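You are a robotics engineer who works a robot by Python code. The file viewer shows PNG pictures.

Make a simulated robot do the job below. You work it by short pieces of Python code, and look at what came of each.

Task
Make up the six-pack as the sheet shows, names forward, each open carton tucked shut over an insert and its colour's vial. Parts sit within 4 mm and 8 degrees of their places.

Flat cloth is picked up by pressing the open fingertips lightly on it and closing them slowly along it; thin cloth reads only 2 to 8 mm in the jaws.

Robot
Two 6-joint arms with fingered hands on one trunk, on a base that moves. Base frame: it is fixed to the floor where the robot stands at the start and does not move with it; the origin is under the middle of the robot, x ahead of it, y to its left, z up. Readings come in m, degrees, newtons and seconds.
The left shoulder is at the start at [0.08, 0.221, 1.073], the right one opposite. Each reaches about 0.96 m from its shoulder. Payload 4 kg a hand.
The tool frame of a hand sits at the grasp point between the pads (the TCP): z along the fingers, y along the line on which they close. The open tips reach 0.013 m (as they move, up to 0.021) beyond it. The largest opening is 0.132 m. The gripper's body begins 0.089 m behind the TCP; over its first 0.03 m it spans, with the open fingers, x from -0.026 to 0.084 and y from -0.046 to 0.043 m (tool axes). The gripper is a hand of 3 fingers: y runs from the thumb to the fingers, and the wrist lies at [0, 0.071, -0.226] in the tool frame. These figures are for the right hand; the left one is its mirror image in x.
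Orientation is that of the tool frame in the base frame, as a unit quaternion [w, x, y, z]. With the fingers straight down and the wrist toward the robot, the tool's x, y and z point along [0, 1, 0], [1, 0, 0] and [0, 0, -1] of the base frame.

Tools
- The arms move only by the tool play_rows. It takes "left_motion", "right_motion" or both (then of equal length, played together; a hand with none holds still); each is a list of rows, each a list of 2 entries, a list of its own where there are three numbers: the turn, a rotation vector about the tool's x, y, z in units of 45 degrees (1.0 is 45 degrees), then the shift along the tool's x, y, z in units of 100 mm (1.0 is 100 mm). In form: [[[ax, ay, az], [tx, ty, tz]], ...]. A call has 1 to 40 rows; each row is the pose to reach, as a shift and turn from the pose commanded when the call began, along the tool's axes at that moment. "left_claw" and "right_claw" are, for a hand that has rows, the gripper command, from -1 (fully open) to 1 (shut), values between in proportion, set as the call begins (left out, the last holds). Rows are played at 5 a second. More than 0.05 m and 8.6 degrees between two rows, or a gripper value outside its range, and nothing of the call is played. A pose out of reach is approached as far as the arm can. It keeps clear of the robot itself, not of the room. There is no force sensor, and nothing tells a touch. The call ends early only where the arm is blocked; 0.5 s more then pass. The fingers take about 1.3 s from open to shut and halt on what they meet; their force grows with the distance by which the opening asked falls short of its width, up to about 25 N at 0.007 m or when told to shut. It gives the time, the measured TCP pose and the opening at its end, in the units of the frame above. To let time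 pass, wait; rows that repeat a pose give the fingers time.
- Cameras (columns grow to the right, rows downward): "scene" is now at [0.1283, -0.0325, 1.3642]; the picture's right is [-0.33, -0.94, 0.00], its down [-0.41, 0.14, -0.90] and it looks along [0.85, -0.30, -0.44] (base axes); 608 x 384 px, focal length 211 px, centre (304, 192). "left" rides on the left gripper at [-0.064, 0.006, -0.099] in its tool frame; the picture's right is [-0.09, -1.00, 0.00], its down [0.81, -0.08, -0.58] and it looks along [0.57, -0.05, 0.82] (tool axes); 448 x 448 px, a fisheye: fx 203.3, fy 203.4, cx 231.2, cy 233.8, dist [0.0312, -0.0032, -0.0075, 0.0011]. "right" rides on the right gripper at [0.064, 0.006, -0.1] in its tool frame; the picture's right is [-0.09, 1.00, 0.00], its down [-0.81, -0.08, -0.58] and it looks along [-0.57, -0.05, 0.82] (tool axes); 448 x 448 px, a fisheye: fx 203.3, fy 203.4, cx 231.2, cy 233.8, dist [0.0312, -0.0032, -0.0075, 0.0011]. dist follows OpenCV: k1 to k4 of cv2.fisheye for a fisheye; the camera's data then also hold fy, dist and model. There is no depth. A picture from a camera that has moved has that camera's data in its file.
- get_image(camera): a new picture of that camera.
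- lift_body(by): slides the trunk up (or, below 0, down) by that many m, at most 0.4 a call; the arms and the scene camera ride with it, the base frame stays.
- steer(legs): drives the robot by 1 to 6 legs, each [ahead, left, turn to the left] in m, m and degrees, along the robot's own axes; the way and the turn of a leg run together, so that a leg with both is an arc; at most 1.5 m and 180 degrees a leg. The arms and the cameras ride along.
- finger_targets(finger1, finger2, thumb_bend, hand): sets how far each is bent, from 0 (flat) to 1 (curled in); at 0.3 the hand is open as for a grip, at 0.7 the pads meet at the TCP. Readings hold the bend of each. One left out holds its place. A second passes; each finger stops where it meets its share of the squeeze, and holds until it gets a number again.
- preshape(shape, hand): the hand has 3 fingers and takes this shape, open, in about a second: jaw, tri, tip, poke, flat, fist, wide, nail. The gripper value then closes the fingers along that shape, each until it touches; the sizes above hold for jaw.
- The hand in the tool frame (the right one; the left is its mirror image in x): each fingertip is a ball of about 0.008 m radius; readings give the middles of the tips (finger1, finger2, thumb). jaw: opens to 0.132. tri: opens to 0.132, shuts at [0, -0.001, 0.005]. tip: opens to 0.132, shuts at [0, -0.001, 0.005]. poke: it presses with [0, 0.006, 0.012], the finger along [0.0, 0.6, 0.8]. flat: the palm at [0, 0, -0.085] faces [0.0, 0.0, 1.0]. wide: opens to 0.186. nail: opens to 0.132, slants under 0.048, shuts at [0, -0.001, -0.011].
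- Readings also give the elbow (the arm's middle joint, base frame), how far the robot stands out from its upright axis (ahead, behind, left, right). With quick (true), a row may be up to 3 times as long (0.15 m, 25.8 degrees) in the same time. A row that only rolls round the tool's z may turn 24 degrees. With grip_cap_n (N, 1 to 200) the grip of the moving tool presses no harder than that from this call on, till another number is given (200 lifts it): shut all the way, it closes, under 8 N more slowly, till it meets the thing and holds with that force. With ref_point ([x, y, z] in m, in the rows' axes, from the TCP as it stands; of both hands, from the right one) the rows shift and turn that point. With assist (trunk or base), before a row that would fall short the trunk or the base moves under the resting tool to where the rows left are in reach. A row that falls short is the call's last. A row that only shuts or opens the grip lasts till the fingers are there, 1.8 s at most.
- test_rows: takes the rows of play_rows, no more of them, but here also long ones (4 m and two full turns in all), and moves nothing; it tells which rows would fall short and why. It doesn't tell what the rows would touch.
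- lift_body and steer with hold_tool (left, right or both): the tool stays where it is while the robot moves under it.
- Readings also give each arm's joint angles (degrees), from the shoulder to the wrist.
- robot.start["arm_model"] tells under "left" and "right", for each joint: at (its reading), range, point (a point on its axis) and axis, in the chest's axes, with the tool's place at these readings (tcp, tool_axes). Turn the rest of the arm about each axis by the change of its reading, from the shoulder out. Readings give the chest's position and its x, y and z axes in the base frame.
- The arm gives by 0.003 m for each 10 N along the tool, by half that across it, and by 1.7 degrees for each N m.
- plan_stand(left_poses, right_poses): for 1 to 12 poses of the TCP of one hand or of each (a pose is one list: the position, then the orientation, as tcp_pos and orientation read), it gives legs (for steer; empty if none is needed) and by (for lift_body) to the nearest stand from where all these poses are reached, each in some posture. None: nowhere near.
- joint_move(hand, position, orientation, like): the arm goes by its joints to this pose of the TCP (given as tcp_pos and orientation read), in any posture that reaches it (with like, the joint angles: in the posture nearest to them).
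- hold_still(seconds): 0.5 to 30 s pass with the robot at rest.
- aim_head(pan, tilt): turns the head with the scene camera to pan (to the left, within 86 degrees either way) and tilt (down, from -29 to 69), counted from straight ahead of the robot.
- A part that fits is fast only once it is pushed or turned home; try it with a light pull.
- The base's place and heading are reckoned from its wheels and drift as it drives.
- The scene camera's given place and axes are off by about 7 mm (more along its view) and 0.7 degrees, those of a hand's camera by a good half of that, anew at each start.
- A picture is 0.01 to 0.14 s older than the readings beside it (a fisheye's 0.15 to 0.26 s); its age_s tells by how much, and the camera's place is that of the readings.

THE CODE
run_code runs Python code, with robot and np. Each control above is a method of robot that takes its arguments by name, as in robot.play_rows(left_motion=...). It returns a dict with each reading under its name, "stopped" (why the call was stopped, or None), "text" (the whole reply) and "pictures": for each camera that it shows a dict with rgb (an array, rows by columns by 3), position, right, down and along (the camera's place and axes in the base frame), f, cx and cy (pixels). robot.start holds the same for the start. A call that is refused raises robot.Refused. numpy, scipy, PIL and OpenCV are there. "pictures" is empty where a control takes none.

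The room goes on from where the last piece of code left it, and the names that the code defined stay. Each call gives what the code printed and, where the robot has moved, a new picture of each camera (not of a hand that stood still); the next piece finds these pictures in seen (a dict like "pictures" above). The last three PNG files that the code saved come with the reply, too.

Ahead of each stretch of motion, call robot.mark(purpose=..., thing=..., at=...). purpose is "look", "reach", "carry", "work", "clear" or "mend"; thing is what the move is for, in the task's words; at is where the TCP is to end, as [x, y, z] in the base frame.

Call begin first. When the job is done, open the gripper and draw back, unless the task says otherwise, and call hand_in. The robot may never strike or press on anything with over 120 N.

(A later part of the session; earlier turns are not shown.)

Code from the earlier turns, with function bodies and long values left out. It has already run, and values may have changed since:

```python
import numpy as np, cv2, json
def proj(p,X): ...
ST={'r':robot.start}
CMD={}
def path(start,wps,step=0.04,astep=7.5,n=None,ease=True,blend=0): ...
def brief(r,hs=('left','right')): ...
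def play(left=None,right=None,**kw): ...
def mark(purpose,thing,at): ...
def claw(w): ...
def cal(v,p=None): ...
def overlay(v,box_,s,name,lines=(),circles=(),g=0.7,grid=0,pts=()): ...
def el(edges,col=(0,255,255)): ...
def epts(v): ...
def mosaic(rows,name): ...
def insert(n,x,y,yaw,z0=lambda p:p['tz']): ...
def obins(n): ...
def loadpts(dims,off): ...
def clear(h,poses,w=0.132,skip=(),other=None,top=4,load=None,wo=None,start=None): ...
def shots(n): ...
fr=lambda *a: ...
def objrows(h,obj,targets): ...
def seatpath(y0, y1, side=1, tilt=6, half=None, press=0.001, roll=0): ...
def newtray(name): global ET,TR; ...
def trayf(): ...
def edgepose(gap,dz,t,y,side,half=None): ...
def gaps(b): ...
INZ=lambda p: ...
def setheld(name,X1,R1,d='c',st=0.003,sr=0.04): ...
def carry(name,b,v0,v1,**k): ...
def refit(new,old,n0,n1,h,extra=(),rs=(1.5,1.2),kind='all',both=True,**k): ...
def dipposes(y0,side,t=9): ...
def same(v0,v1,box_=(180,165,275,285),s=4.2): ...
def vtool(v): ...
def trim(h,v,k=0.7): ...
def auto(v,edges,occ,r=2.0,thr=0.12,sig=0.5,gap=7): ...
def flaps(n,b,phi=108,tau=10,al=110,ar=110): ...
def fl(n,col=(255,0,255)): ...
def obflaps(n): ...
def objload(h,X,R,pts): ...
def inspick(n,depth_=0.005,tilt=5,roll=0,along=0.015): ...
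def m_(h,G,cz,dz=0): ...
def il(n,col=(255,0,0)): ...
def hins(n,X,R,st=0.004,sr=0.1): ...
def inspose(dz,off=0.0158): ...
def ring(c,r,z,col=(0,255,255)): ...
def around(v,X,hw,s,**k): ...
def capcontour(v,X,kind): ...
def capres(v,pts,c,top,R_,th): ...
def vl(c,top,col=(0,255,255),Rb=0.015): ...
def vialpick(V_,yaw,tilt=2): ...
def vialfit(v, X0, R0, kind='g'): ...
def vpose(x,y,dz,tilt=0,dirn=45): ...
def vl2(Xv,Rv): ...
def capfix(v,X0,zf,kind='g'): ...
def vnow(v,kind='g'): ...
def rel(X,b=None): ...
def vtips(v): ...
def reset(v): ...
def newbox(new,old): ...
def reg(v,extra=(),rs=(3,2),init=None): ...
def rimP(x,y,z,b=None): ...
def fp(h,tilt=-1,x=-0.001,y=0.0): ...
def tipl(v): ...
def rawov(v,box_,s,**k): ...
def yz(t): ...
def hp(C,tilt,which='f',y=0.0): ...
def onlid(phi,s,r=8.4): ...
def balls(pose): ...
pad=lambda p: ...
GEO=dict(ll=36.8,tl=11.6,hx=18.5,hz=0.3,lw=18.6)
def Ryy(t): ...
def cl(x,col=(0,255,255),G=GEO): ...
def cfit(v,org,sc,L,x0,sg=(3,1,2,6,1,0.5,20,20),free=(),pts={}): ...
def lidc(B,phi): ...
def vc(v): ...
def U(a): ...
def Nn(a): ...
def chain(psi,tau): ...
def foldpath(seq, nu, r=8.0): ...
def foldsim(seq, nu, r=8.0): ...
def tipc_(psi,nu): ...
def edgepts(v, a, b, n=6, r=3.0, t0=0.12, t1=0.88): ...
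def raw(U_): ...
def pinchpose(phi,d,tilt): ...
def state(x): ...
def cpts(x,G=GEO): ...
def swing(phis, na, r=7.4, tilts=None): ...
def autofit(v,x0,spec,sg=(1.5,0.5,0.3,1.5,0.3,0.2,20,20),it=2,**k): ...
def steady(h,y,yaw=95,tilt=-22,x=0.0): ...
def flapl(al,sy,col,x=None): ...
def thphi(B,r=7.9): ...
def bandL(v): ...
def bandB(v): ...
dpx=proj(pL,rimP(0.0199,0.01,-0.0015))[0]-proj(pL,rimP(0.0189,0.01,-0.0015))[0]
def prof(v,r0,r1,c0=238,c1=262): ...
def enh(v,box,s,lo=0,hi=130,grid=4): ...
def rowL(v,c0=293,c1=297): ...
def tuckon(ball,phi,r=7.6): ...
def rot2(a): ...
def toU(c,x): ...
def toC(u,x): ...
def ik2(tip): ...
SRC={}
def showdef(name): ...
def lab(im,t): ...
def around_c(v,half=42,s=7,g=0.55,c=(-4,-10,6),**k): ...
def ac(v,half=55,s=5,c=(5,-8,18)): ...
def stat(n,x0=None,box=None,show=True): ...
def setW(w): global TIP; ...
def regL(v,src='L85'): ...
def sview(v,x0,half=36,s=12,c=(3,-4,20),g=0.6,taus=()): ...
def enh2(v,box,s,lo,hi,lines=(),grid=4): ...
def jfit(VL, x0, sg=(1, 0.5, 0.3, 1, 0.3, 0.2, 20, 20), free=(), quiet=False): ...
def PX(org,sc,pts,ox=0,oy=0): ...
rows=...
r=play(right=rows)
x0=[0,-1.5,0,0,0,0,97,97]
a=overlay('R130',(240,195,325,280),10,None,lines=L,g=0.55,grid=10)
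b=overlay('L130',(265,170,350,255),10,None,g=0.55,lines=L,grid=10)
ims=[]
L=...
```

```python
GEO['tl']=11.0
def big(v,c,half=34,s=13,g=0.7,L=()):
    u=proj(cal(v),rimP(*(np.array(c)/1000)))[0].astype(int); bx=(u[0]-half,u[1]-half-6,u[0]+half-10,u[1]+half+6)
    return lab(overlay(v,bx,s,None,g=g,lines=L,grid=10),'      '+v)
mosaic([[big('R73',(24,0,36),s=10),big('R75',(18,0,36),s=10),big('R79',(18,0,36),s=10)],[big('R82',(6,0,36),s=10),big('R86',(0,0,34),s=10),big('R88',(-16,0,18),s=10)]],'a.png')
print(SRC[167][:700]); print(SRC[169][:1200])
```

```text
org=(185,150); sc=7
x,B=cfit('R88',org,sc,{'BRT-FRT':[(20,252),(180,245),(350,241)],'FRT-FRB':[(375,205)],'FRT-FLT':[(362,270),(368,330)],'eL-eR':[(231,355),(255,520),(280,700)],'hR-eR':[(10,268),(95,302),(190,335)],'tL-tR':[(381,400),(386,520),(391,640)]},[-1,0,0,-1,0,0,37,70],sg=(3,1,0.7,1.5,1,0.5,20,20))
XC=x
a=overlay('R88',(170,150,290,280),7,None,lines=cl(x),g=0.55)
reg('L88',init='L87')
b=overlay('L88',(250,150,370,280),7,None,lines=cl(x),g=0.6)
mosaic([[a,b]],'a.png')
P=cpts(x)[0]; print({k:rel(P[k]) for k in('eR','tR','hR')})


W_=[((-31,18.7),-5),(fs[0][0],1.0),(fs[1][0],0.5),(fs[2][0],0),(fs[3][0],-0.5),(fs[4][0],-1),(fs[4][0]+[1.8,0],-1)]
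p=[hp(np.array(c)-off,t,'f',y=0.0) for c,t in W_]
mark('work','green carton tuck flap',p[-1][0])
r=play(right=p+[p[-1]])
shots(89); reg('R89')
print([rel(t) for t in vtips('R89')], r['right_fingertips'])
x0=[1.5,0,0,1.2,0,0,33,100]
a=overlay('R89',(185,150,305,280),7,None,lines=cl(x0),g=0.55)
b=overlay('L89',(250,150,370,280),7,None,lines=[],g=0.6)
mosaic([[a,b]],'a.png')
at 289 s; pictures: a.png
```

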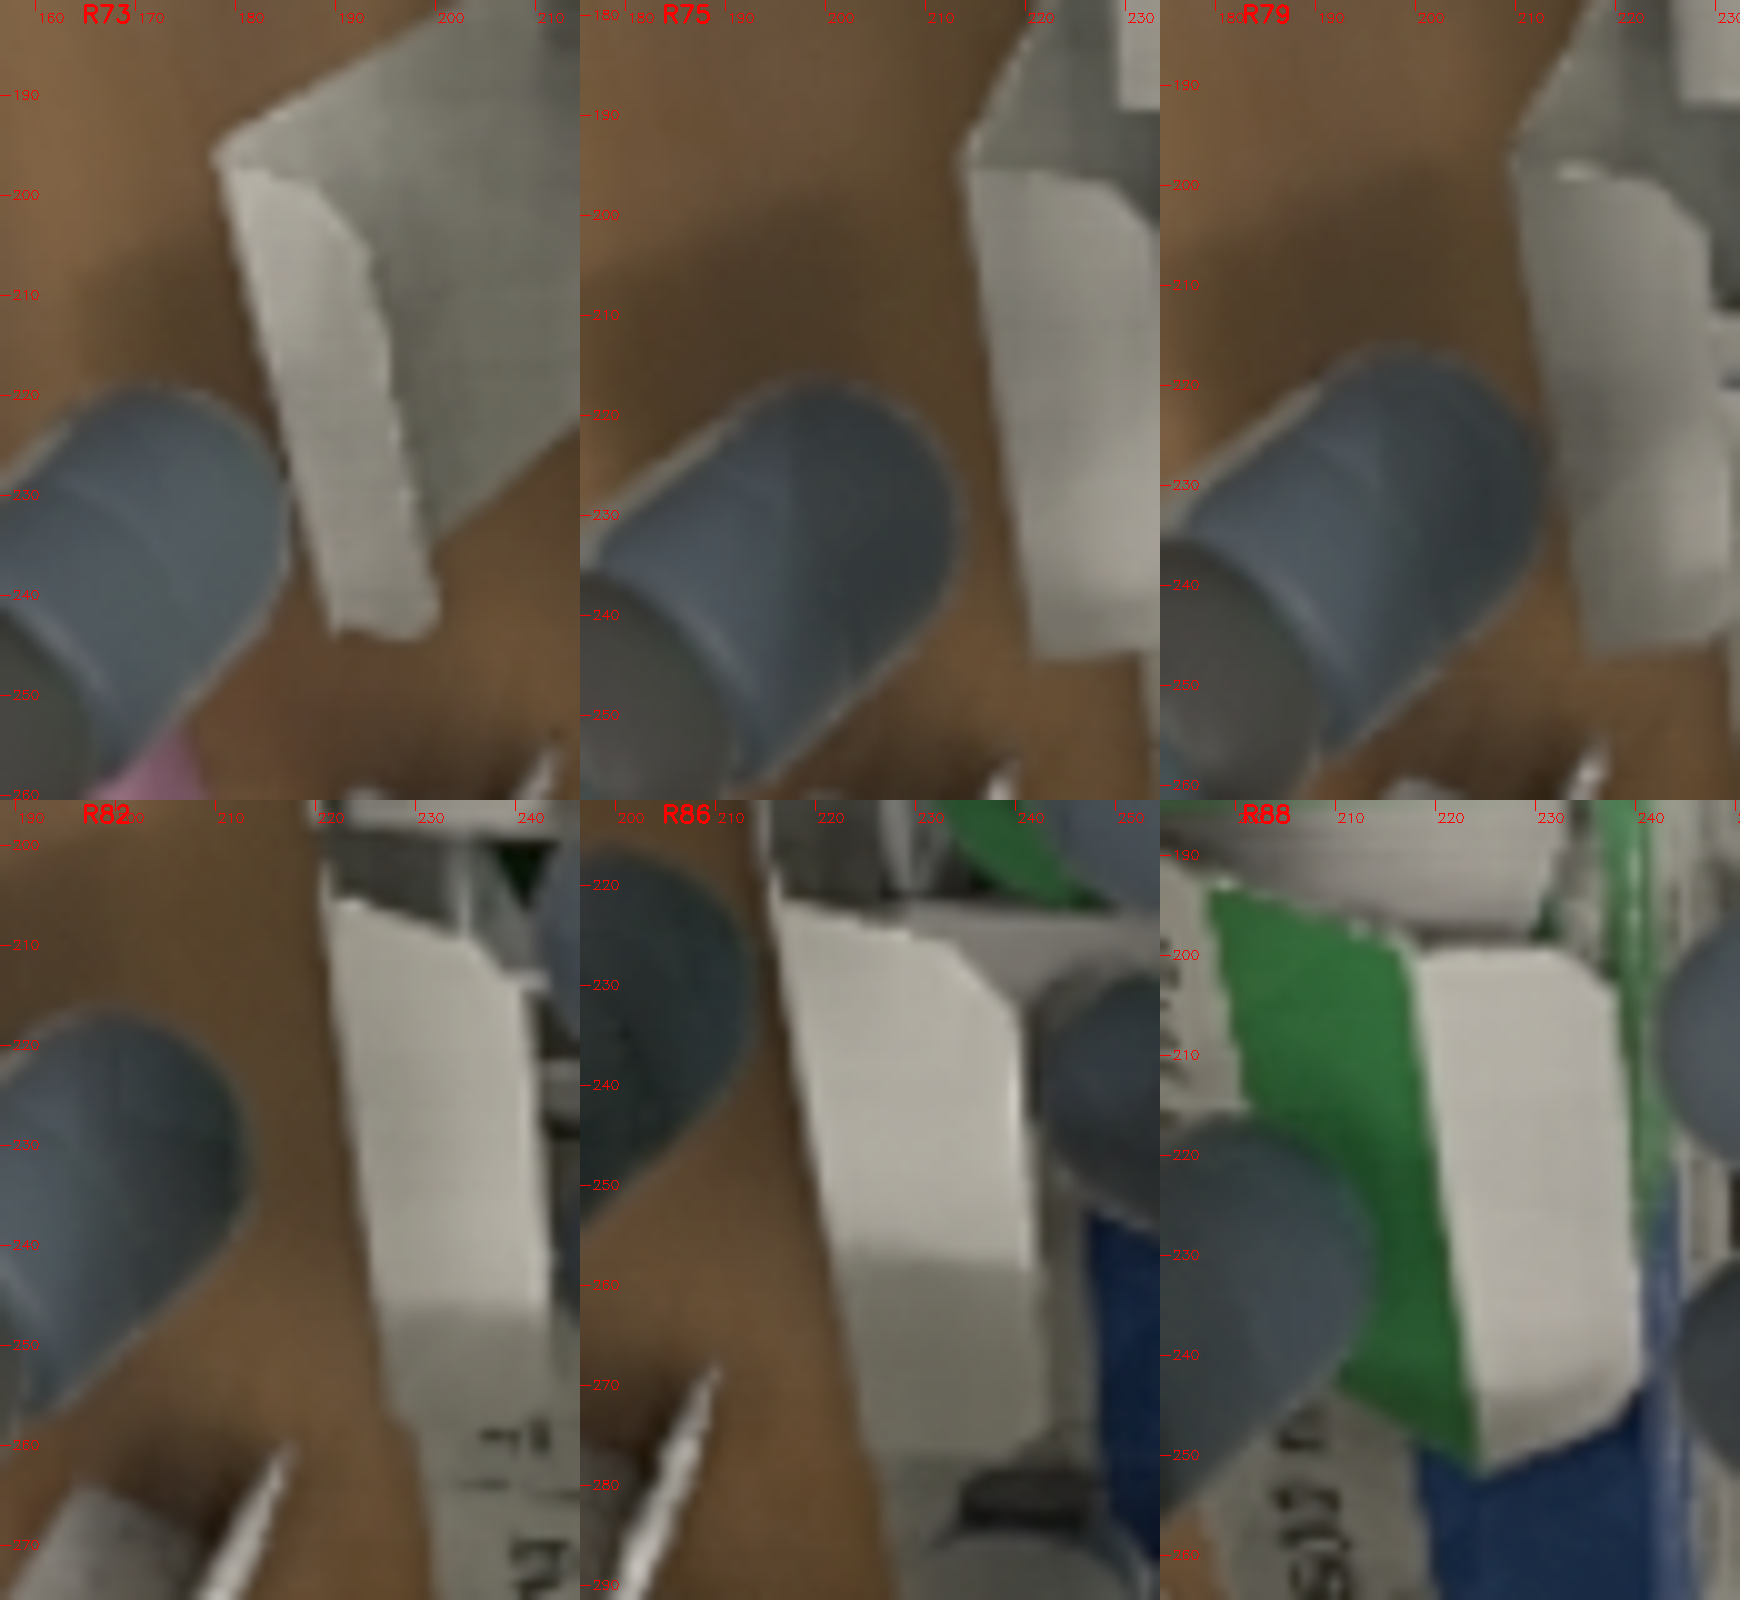

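```python
D_={'R73':((24,0,36),0,0,106,{'eL-eR':[(240,260),(285,440),(325,610)],'hR-eR':[(300,110),(420,45)],'nR-mR':[(250,167),(300,180)],'tL-tR':[(372,270),(400,430),(432,580)],'nL-mL':[(350,630),(400,637)]}),
'R75':((18,0,36),580,0,90,{'eL-eR':[(972,220),(1000,430),(1028,620)],'hR-eR':[(985,100),(1020,30)],'nR-mR':[(1010,168),(1080,176)],'nL-mL':[(1060,658),(1130,652)]}),
'R79':((18,0,36),1160,0,90,{'eL-eR':[(1520,240),(1553,440),(1583,620)],'hR-eR':[(1540,100),(1580,30)],'nR-mR':[(1570,162),(1630,175)],'tL-tR':[(1710,260),(1722,420),(1733,560)],'nL-mL':[(1610,655),(1690,643)]}),
'R82':((6,0,36),0,800,75,{'eL-eR':[(330,960),(358,1170),(385,1380)],'nR-mR':[(350,900),(450,928)],'tL-tR':[(528,1020),(540,1170),(550,1290)],'hR-eR':[(318,850)]}),
'R86':((0,0,34),580,800,70,{'eL-eR':[(785,960),(825,1200),(862,1420)],'nR-mR':[(800,903),(920,932)],'tL-tR':[(1022,1040),(1030,1200),(1045,1380)],'hR-eR':[(765,820),(772,870)]}),
'R88':((-16,0,18),1160,800,35,{'eL-eR':[(1415,1000),(1445,1220),(1475,1440)],'nR-mR':[(1440,947),(1530,946)],'tL-tR':[(1622,1020),(1633,1200),(1643,1350)],'nL-mL':[(1500,1468),(1580,1437)],'hR-eR':[(1240,885),(1380,930)]})}
for v,(c,ox,oy,ph,L) in D_.items():
    u=proj(cal(v),rimP(*(np.array(c)/1000)))[0].astype(int); o=(u[0]-34,u[1]-40)
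    print(v,end=' '); jfit({v:{k:PX(o,10,p_,ox,oy) for k,p_ in L.items()}},[0,-0.3,0,0,0,0,ph,80],sg=(2,1,0.3,1.5,0.5,0.5,20,30),free=('tl',))
```

```text
R73 dx=-0.1(1.2) dy=0.8(0.4) dz=0.1(0.3) pitch=-0.9(1.5) yaw=-0.1(0.4) roll=0.4(0.5) phi=109.6(2.9) tau=96.1(3.9) tl=10.7(0.8) {}
R75 dx=0.5(0.9) dy=-0.0(0.5) dz=0.1(0.3) pitch=-0.8(1.5) yaw=0.0(0.4) roll=0.1(0.4) phi=80.9(1.9) tau=82.2(6.2) tl=11.0(1.0) {'R75:nL-mL': [1.1, -0.2]}
R79 dx=1.0(1.0) dy=0.2(0.6) dz=0.1(0.3) pitch=-1.0(1.5) yaw=-0.0(0.4) roll=0.1(0.4) phi=83.2(2.0) tau=88.8(6.0) tl=11.0(0.4) {'R79:nL-mL': [1.3, -0.3]}
R82 dx=0.8(1.8) dy=-1.4(0.6) dz=-0.0(0.3) pitch=0.2(1.5) yaw=0.2(0.4) roll=0.1(0.5) phi=68.9(2.8) tau=56.1(6.1) tl=11.8(0.7) {}
R86 dx=0.1(1.4) dy=-0.8(0.6) dz=-0.0(0.3) pitch=0.1(1.5) yaw=-0.0(0.4) roll=0.1(0.5) phi=68.5(2.4) tau=54.6(4.9) tl=11.7(0.5) {}
R88 dx=-1.7(1.0) dy=-0.6(0.5) dz=0.1(0.3) pitch=-0.7(1.5) yaw=-0.0(0.4) roll=0.5(0.5) phi=36.5(2.1) tau=58.9(8.2) tl=11.3(0.3) {'R88:nR-mR': [-1.3, 0.2], 'R88:nL-mL': [1.3, -0.1]}
at 289 s; pictures: none, as the robot has not moved
```

```python
trim('right','R130',0.8)
print(balls(CMD['right']), rel(CMD['right'][0]))
yy=(CMD['right'][0]-rimP(0,0,0))[1]
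rows=[hp(c,-5,'f',y=yy+d) for c,d in(((1,19),0.001),((7,22),0.003),((10.5,26),0.004),((11,28.5),0.004),((11,29.5),0.004))]
mark('mend','tuck flap of the green carton',rows[-1][0])
r=play(right=rows)
shots(131); reg('R131',init='R128',rs=(3,2,1.5)); regL('L131','L125'); print(rel(vtips('R131')),r['right_fingertips'])
L=[]
for ta,col in((97,(0,255,255)),(75,(255,255,0))): L+=[(l[0],l[1],col) for l in cl([-0.5,-2.5,0,0,0,0,97.5,ta])[-8:]]
a=overlay('R131',(240,185,325,280),9,None,lines=L,g=0.6,grid=10); b=overlay('L131',(295,165,390,260),9,None,g=0.6,lines=L,grid=10)
mosaic([[a,b],[overlay('R131',(240,185,325,280),9,None,g=0.6),overlay('L131',(295,165,390,260),9,None,g=0.6)]],'a.png')
```

```text
trim right [-1.9  3.6 -0.7] [-0.05  0.44  0.03]
[array([-2.6, 16. ]), array([73.1, 23.2])] [ 34.3 -17.8  24.2]
t 290.6 stopped None chest [0.2785, -0.0052, 1.4702]
  right [ 0.456  -0.1141  0.9331] err mm [-0.7 -2.6  0.6] deg 0.4 w 0.0949 q [-20.8, -11.0, 0.0, 116.8, -16.2, -64.0, -157.4]
R131 t0=-0.6(0.2) r0=0.3(0.1) t1=0.2(0.3) r1=0.2(0.1) t2=1.6(0.2) r2=-0.4(0.1)
[[-22.  -27.3  26.5]
 [ 10.4  -3.   28.4]
 [ 86.2 -15.   36.2]] [[0.0121, 0.0703, 0.0048], [-0.0123, 0.0379, 0.0055], [-0.0004, -0.0383, 0.0041]]
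at 291 s; pictures: scene, right, a.png
```

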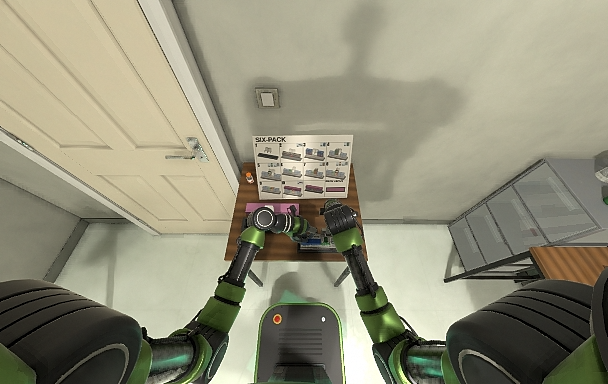

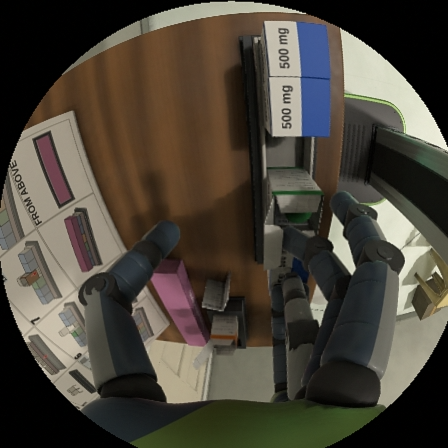

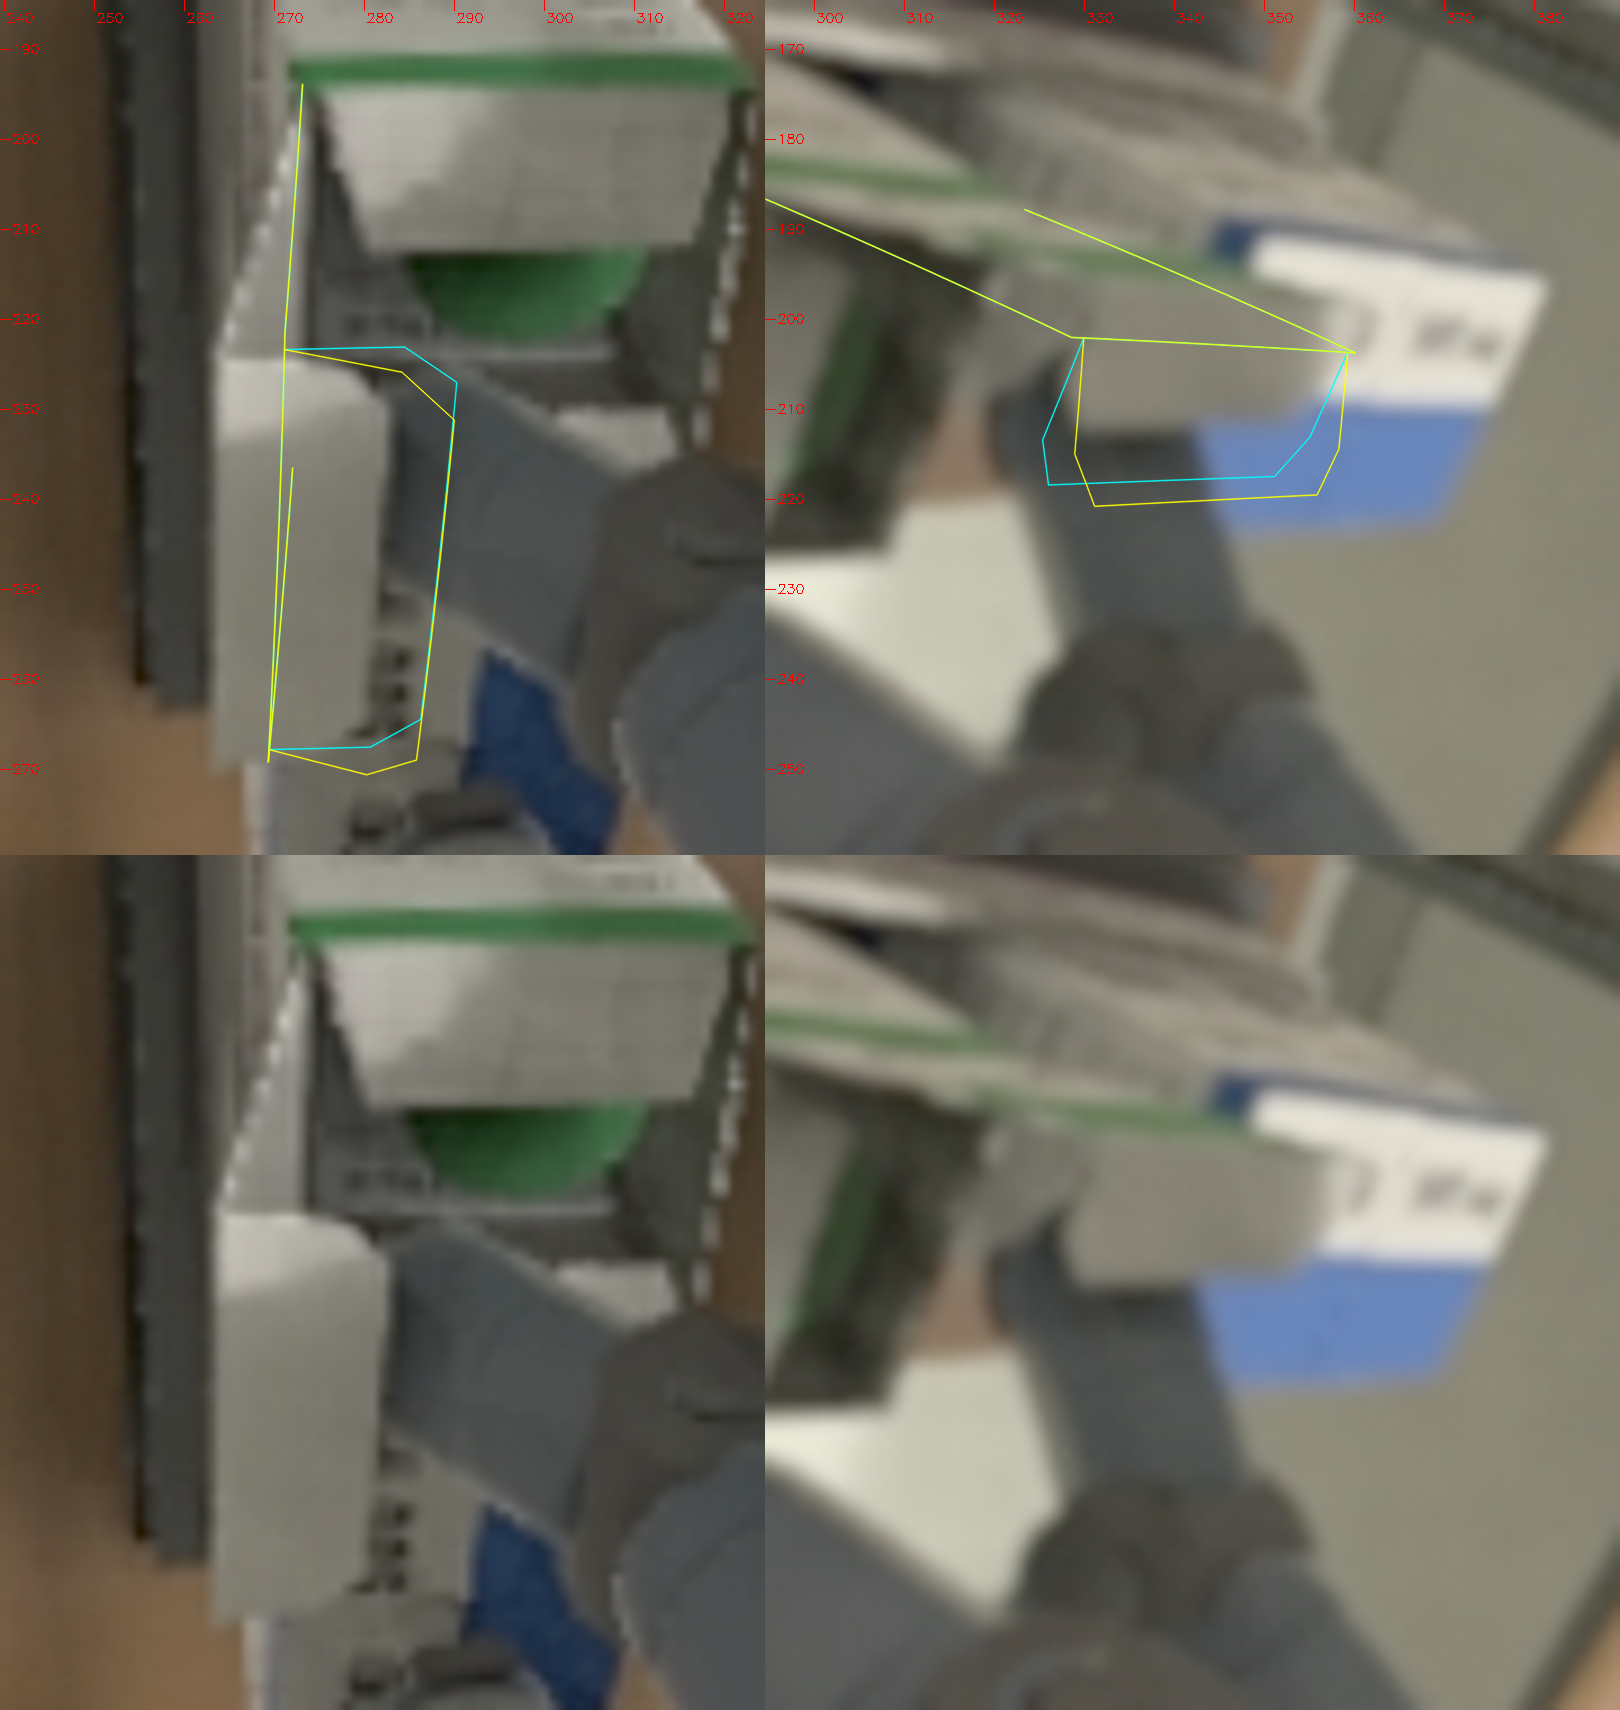

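```python
c0=balls(CMD['right'])[0]; yy=(CMD['right'][0]-rimP(0,0,0))[1]
rows=[hp(c0+d,-5,'f',y=yy) for d in((0.2,1.5),(0.3,2.8),(0.3,3.5))]
r=play(right=rows)
shots(132); reg('R132',init='R131',rs=(3,2,1.5)); regL('L132','L125'); print(rel(vtips('R132')),r['right_fingertips'])
L=[]
for ta,col in((97,(0,255,255)),(75,(255,255,0))): L+=[(l[0],l[1],col) for l in cl([0,-2.3,0,0,0,0,103,ta])[-8:]]
a=overlay('R132',(240,185,325,280),9,None,lines=L,g=0.6,grid=10); b=overlay('L132',(295,165,390,260),9,None,g=0.6,lines=L,grid=10)
mosaic([[a,b],[overlay('R132',(240,185,325,280),9,None,g=0.6),overlay('L132',(295,165,390,260),9,None,g=0.6)]],'a.png')
```

```text
t 291.5 stopped None chest [0.2784, -0.0053, 1.4702]
  right [ 0.4554 -0.1133  0.9358] err mm [-1.6 -1.8 -0.2] deg 0.4 w 0.0949 q [-20.8, -11.0, 0.0, 117.3, -16.1, -64.5, -157.5]
R132 t0=-0.6(0.2) r0=0.2(0.1) t1=-0.5(0.3) r1=0.2(0.1) t2=2.7(0.2) r2=-0.4(0.1)
[[-22.3 -27.5  28.9]
 [ 10.1  -3.2  30.8]
 [ 85.9 -15.4  38.6]] [[0.0121, 0.0703, 0.0048], [-0.0123, 0.0379, 0.0055], [-0.0004, -0.0383, 0.0041]]
at 292 s; pictures: scene, right, a.png
```

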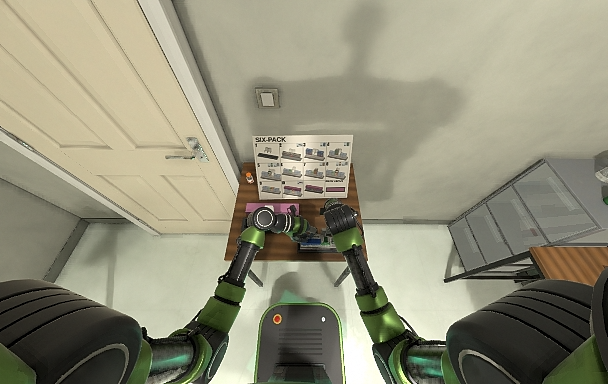

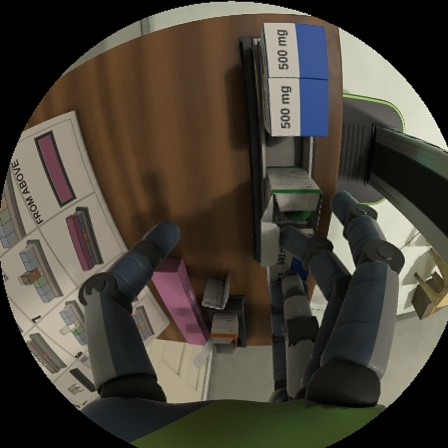

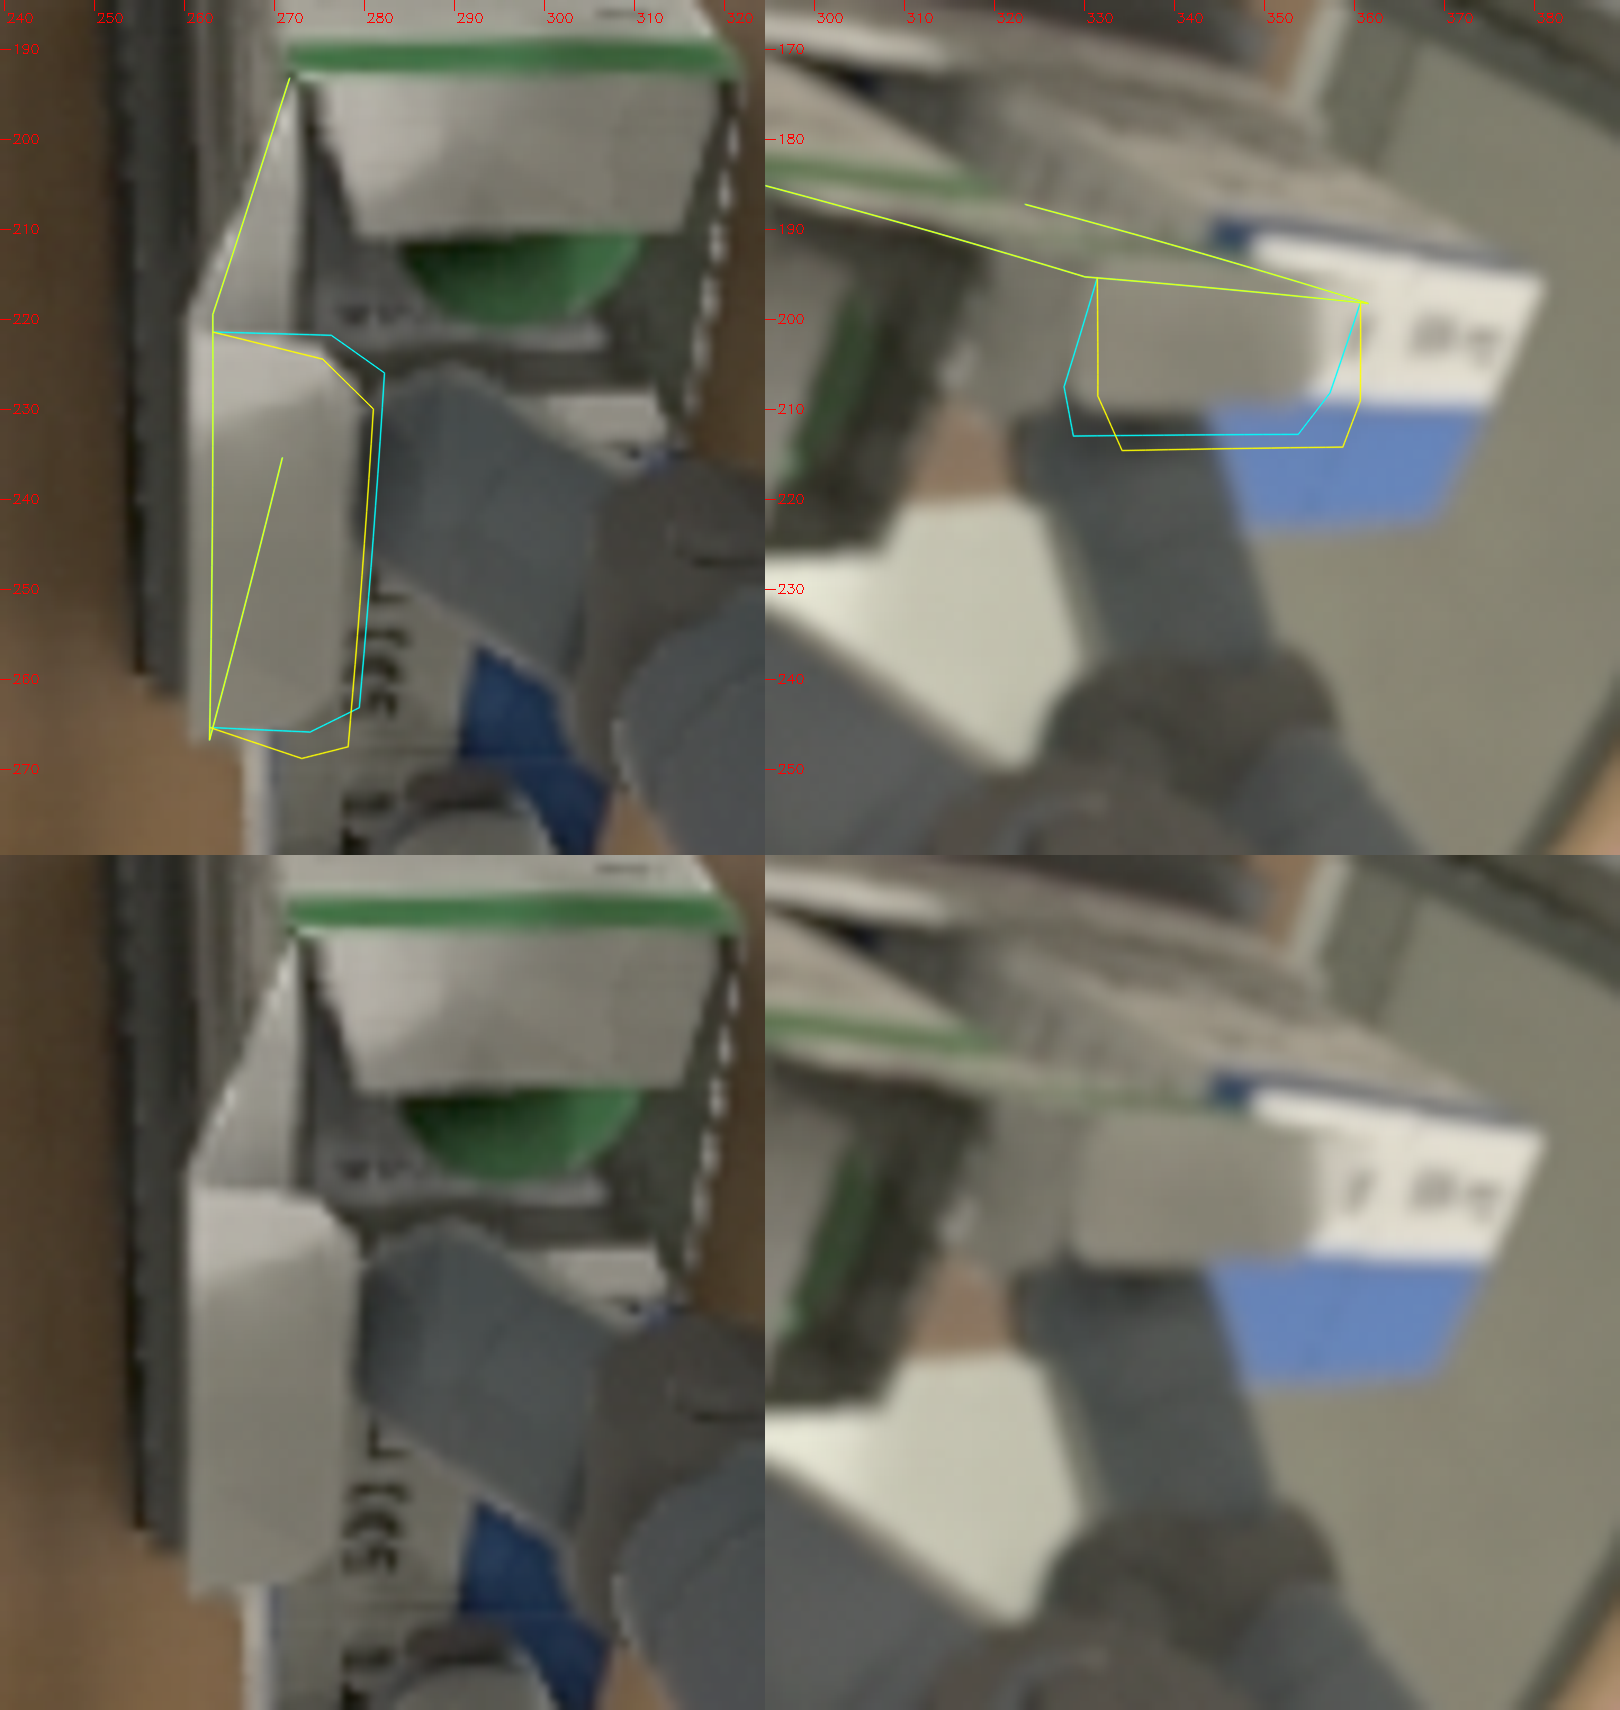

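```python
YC=-0.0022
yy=(CMD['right'][0]-rimP(0,0,0))[1]
rows=path(CMD['right'],[hp((3,24),-7,'f',y=yy+0.003),hp((-10,20),-10,'f',y=-0.005),hp((-21,18.5),-12,'f',y=YC+0.0012)],step=0.012,n=4,blend=0.3)
r=play(right=rows)
TIP={'f':np.array([0.0172,0.0052]),'th':np.array([-0.0174,0.0041])}
print(balls(CMD['right']))
W_=[((-3,19),-13),((-6,15),-14),((-9,12),-14),((-10,11),-13.5)]
p=[hp(c,t,'f',y=YC+0.0005) for c,t in W_]
for q in p: print(balls(q), round(thphi(balls(q)[1],8.5),1))
mark('mend','green carton lid',p[-1][0])
r=play(right=p,right_claw=claw(0.018),grip_cap_n=200)
shots(133); reg('R133',rs=(3,2,1.5)); regL('L133','L125'); print(rel(vtips('R133')),r['right_fingertips'],'dx',round((bandL('L133')-bandL('L85'))/dpx[1],2))
x0=[0,-2.3,0,0,0,0,72,97]
a=overlay('R133',(185,165,295,275),8,None,lines=cl(x0),g=0.6,grid=10); b=overlay('L133',(265,160,375,270),8,None,g=0.6,lines=cl(x0),grid=10)
mosaic([[a,b]],'a.png')
```

```text
t 292.7 stopped None chest [0.2781, -0.0054, 1.4702]
  right [ 0.423  -0.1012  0.9281] err mm [-0.5 -2.3  2.1] deg 0.3 w 0.095 q [-28.5, -19.1, 0.0, 120.4, -27.1, -56.3, -145.3]
[array([-1.1, 22.5]), array([32.5, 30.8])]
[array([-3., 19.]), array([30.5, 27.9])] 97.1
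[array([-6., 15.]), array([27.3, 24.4])] 90.7
[array([-9., 12.]), array([24.3, 21.4])] 82.5
[array([-10.,  11.]), array([23.4, 20.1])] 79.3
t 294.1 stopped None chest [0.2782, -0.0052, 1.4702]
  right [ 0.4136 -0.1014  0.9161] err mm [-0.7 -1.8  1.3] deg 0.3 w 0.0239 q [-29.8, -21.4, 0.0, 119.7, -30.2, -53.1, -141.6]
R133 t0=-2.1(0.2) r0=0.3(0.1) t1=0.5(0.3) r1=0.5(0.1) t2=0.4(0.2) r2=-0.1(0.1)
[[-21.8 -16.   10.3]
 [ -9.8   7.9  11.6]
 [ 25.   -3.7  21.7]] [[0.0121, 0.029, 0.0047], [-0.0118, 0.0172, 0.006], [-0.0004, -0.0191, 0.0042]] dx -0.27
at 294 s; pictures: scene, right, a.png
```

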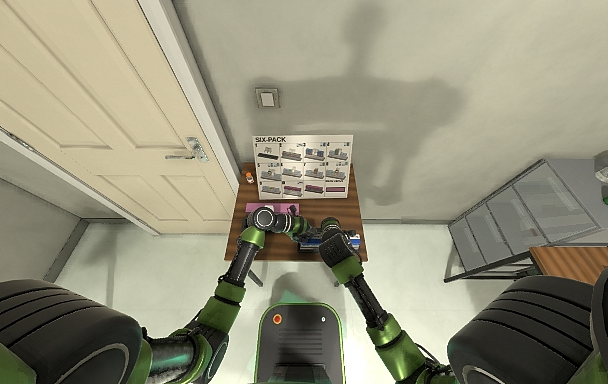

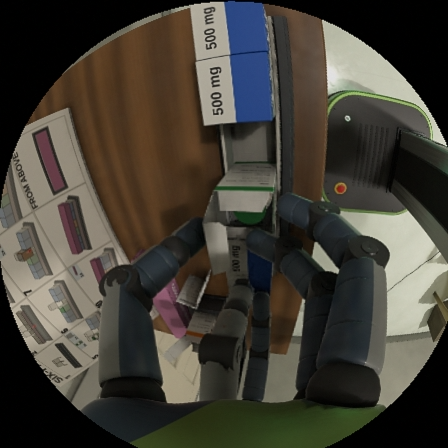

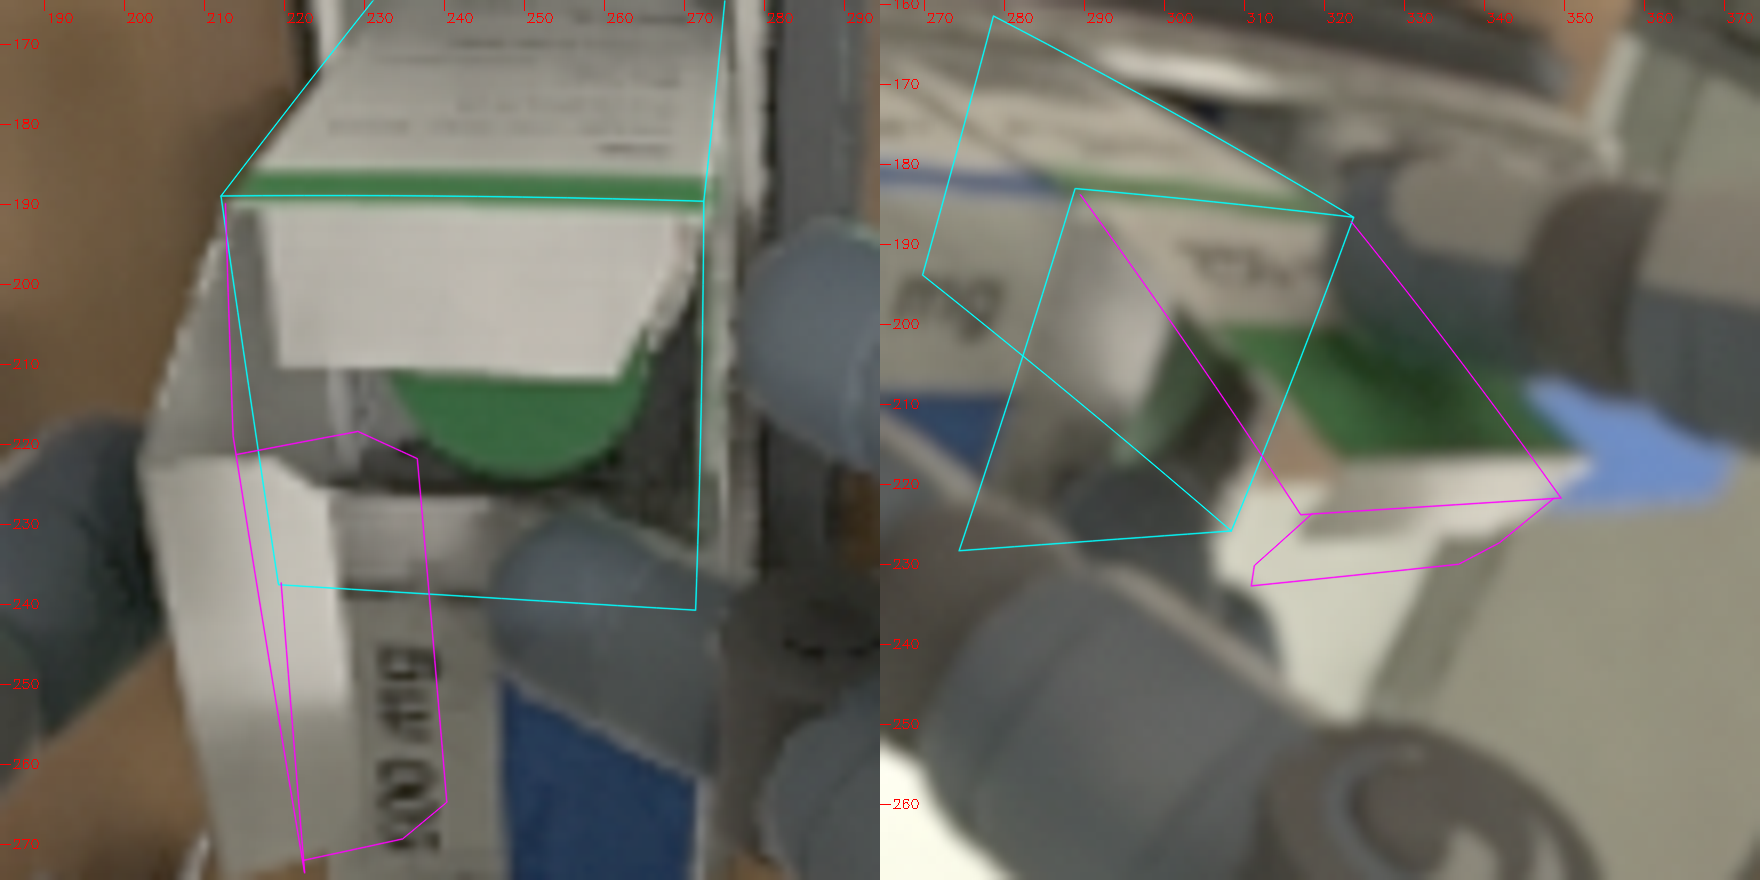

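```python
trim('right','R133',0.8)
print(balls(CMD['right']),rel(CMD['right'][0]))
YC=-0.0017
p=[hp(c,t,'f',y=YC+dy) for c,t,dy in (((-10.3,13.5),-12.5,-0.0005),((-11,14.3),-11.5,0.0005),((-11.8,14),-10.5,0.0008))]
r=play(right=p)
shots(134); reg('R134',init='R133',rs=(3,2,1.5)); regL('L134','L125'); print(rel(vtips('R134')),r['right_fingertips'],'dx',round((bandL('L134')-bandL('L85'))/dpx[1],2))
x0=[0,-1.7,0,0,0,0,75,97]
a=overlay('R134',(185,165,295,275),8,None,lines=cl(x0),g=0.6,grid=10); b=overlay('L134',(265,160,375,270),8,None,g=0.6,lines=cl(x0),grid=10)
mosaic([[a,b]],'a.png')
```

```text
trim right [-0.  -2.2  1.4] [-0.22  0.34  0.  ]
[array([-10. ,  12.1]), array([23.4, 21.2])] [ 5.5 -3.5 21.2]
t 295.3 stopped None chest [0.2775, -0.0044, 1.4713]
  right [ 0.4115 -0.101   0.917 ] err mm [-1.4 -2.2 -0. ] deg 0.5 w 0.0162 q [-29.1, -20.0, 0.0, 119.7, -26.9, -56.1, -144.2]
R134 t0=-1.7(0.2) r0=0.4(0.1) t1=0.8(0.3) r1=0.6(0.1) t2=0.8(0.2) r2=0.0(0.1)
[[-14.2 -13.5  12.8]
 [ -6.1  11.9  13.9]
 [ 18.   -0.6  21.3]] [[0.0126, 0.0195, 0.0049], [-0.0129, 0.0115, 0.0053], [-0.0006, -0.0136, 0.0022]] dx 2.2
at 296 s; pictures: scene, right, a.png
```

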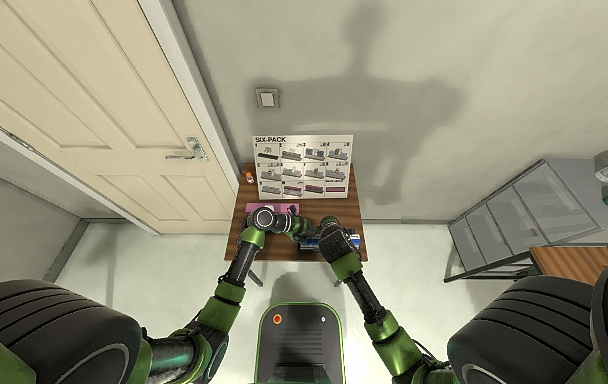

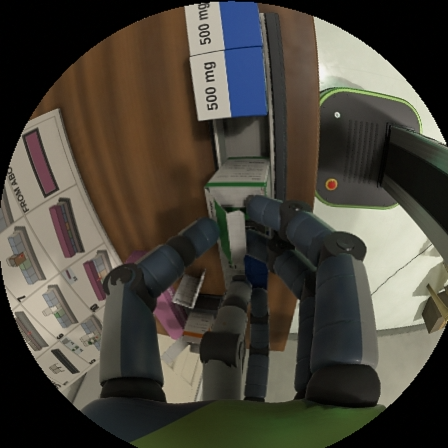

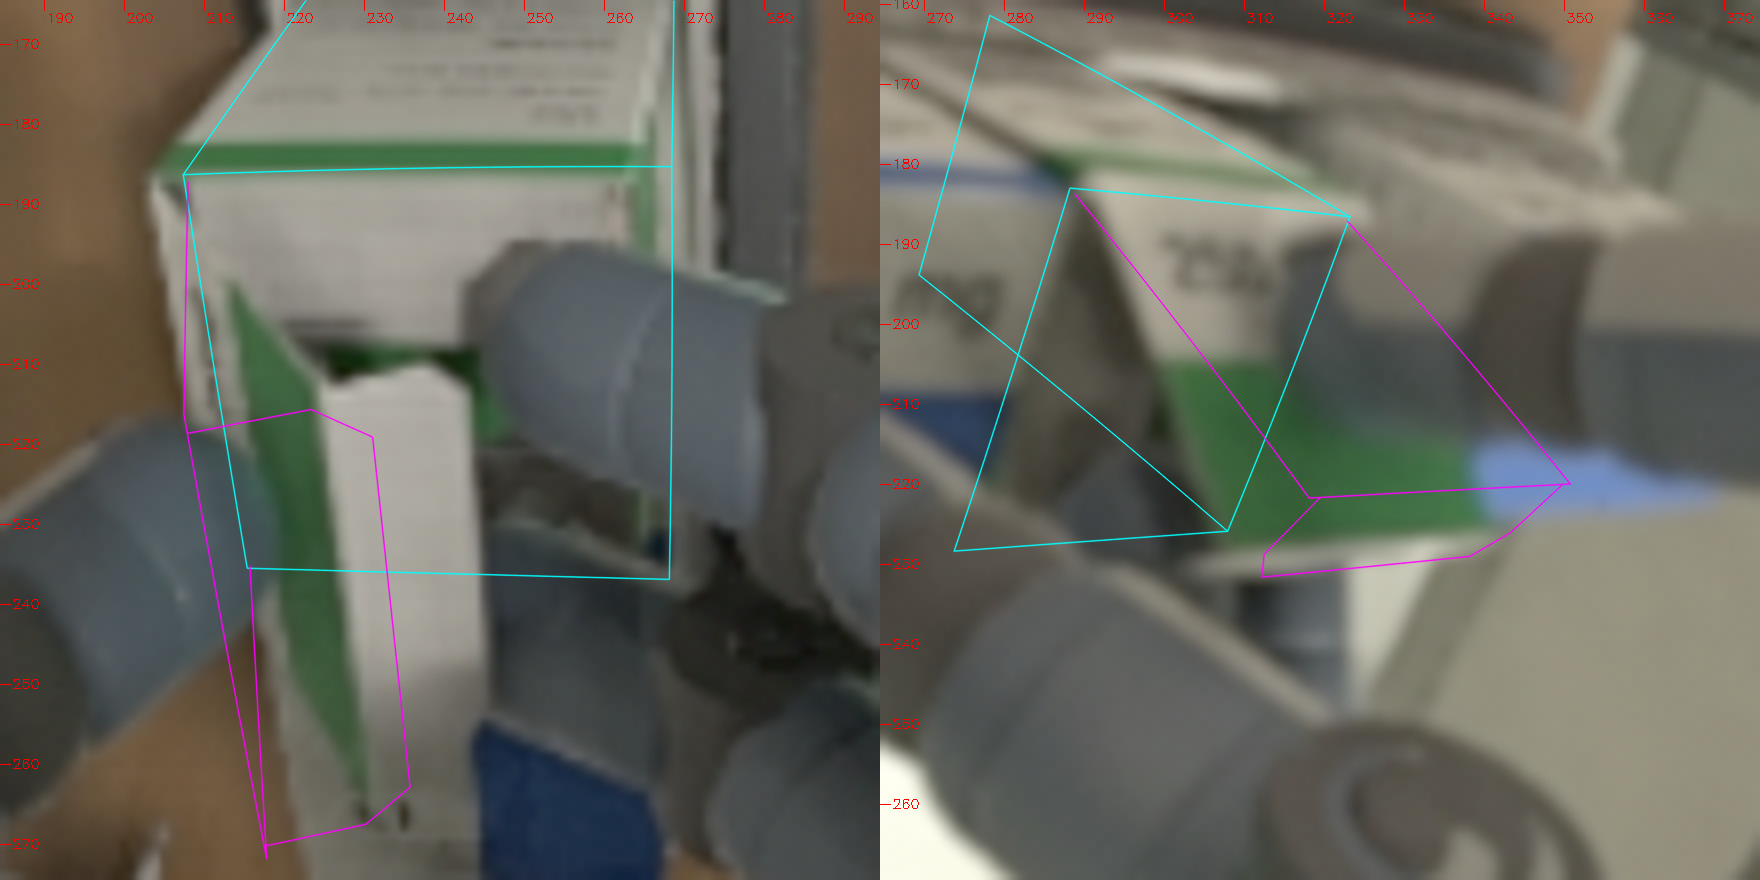

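```python
r=robot.finger_targets(finger1=0.65,finger2=0.65,thumb_bend=0.67,hand='right'); ST['r']=r; brief(r,['right'])
shots(135); reg('R135',init='R134',rs=(3,2,1.5)); regL('L135','L125'); print(rel(vtips('R135')),r['right_fingertips'],r['right_bend'],'dx',round((bandL('L135')-bandL('L85'))/dpx[1],2))
x0=[0,-1.7,0,0,0,0,58,100]
a=overlay('R135',(185,165,295,275),8,None,lines=cl(x0),g=0.6,grid=10); b=overlay('L135',(265,160,375,270),8,None,g=0.6,lines=cl(x0),grid=10)
mosaic([[a,b]],'a.png')
```

```text
t 297.5 stopped None chest [0.2776, -0.0041, 1.4713]
  right [ 0.4105 -0.0994  0.9165] err mm [-2.5 -0.6 -0.5] deg 0.6 w 0.0176 q [-29.1, -20.0, 0.0, 119.7, -26.8, -56.1, -144.2]
R135 t0=-1.9(0.2) r0=0.3(0.1) t1=0.7(0.3) r1=0.6(0.1) t2=0.9(0.2) r2=0.0(0.1)
[[-10.8 -12.9  13.7]
 [-11.2  11.8  13.1]
 [ 17.8  -1.3  19.3]] [[0.0118, 0.0156, 0.0046], [-0.0129, 0.0163, 0.0052], [0.0, -0.0135, 0.0041]] [0.65, 0.65, 0.67] dx 3.18
at 298 s; pictures: scene, a.png
```

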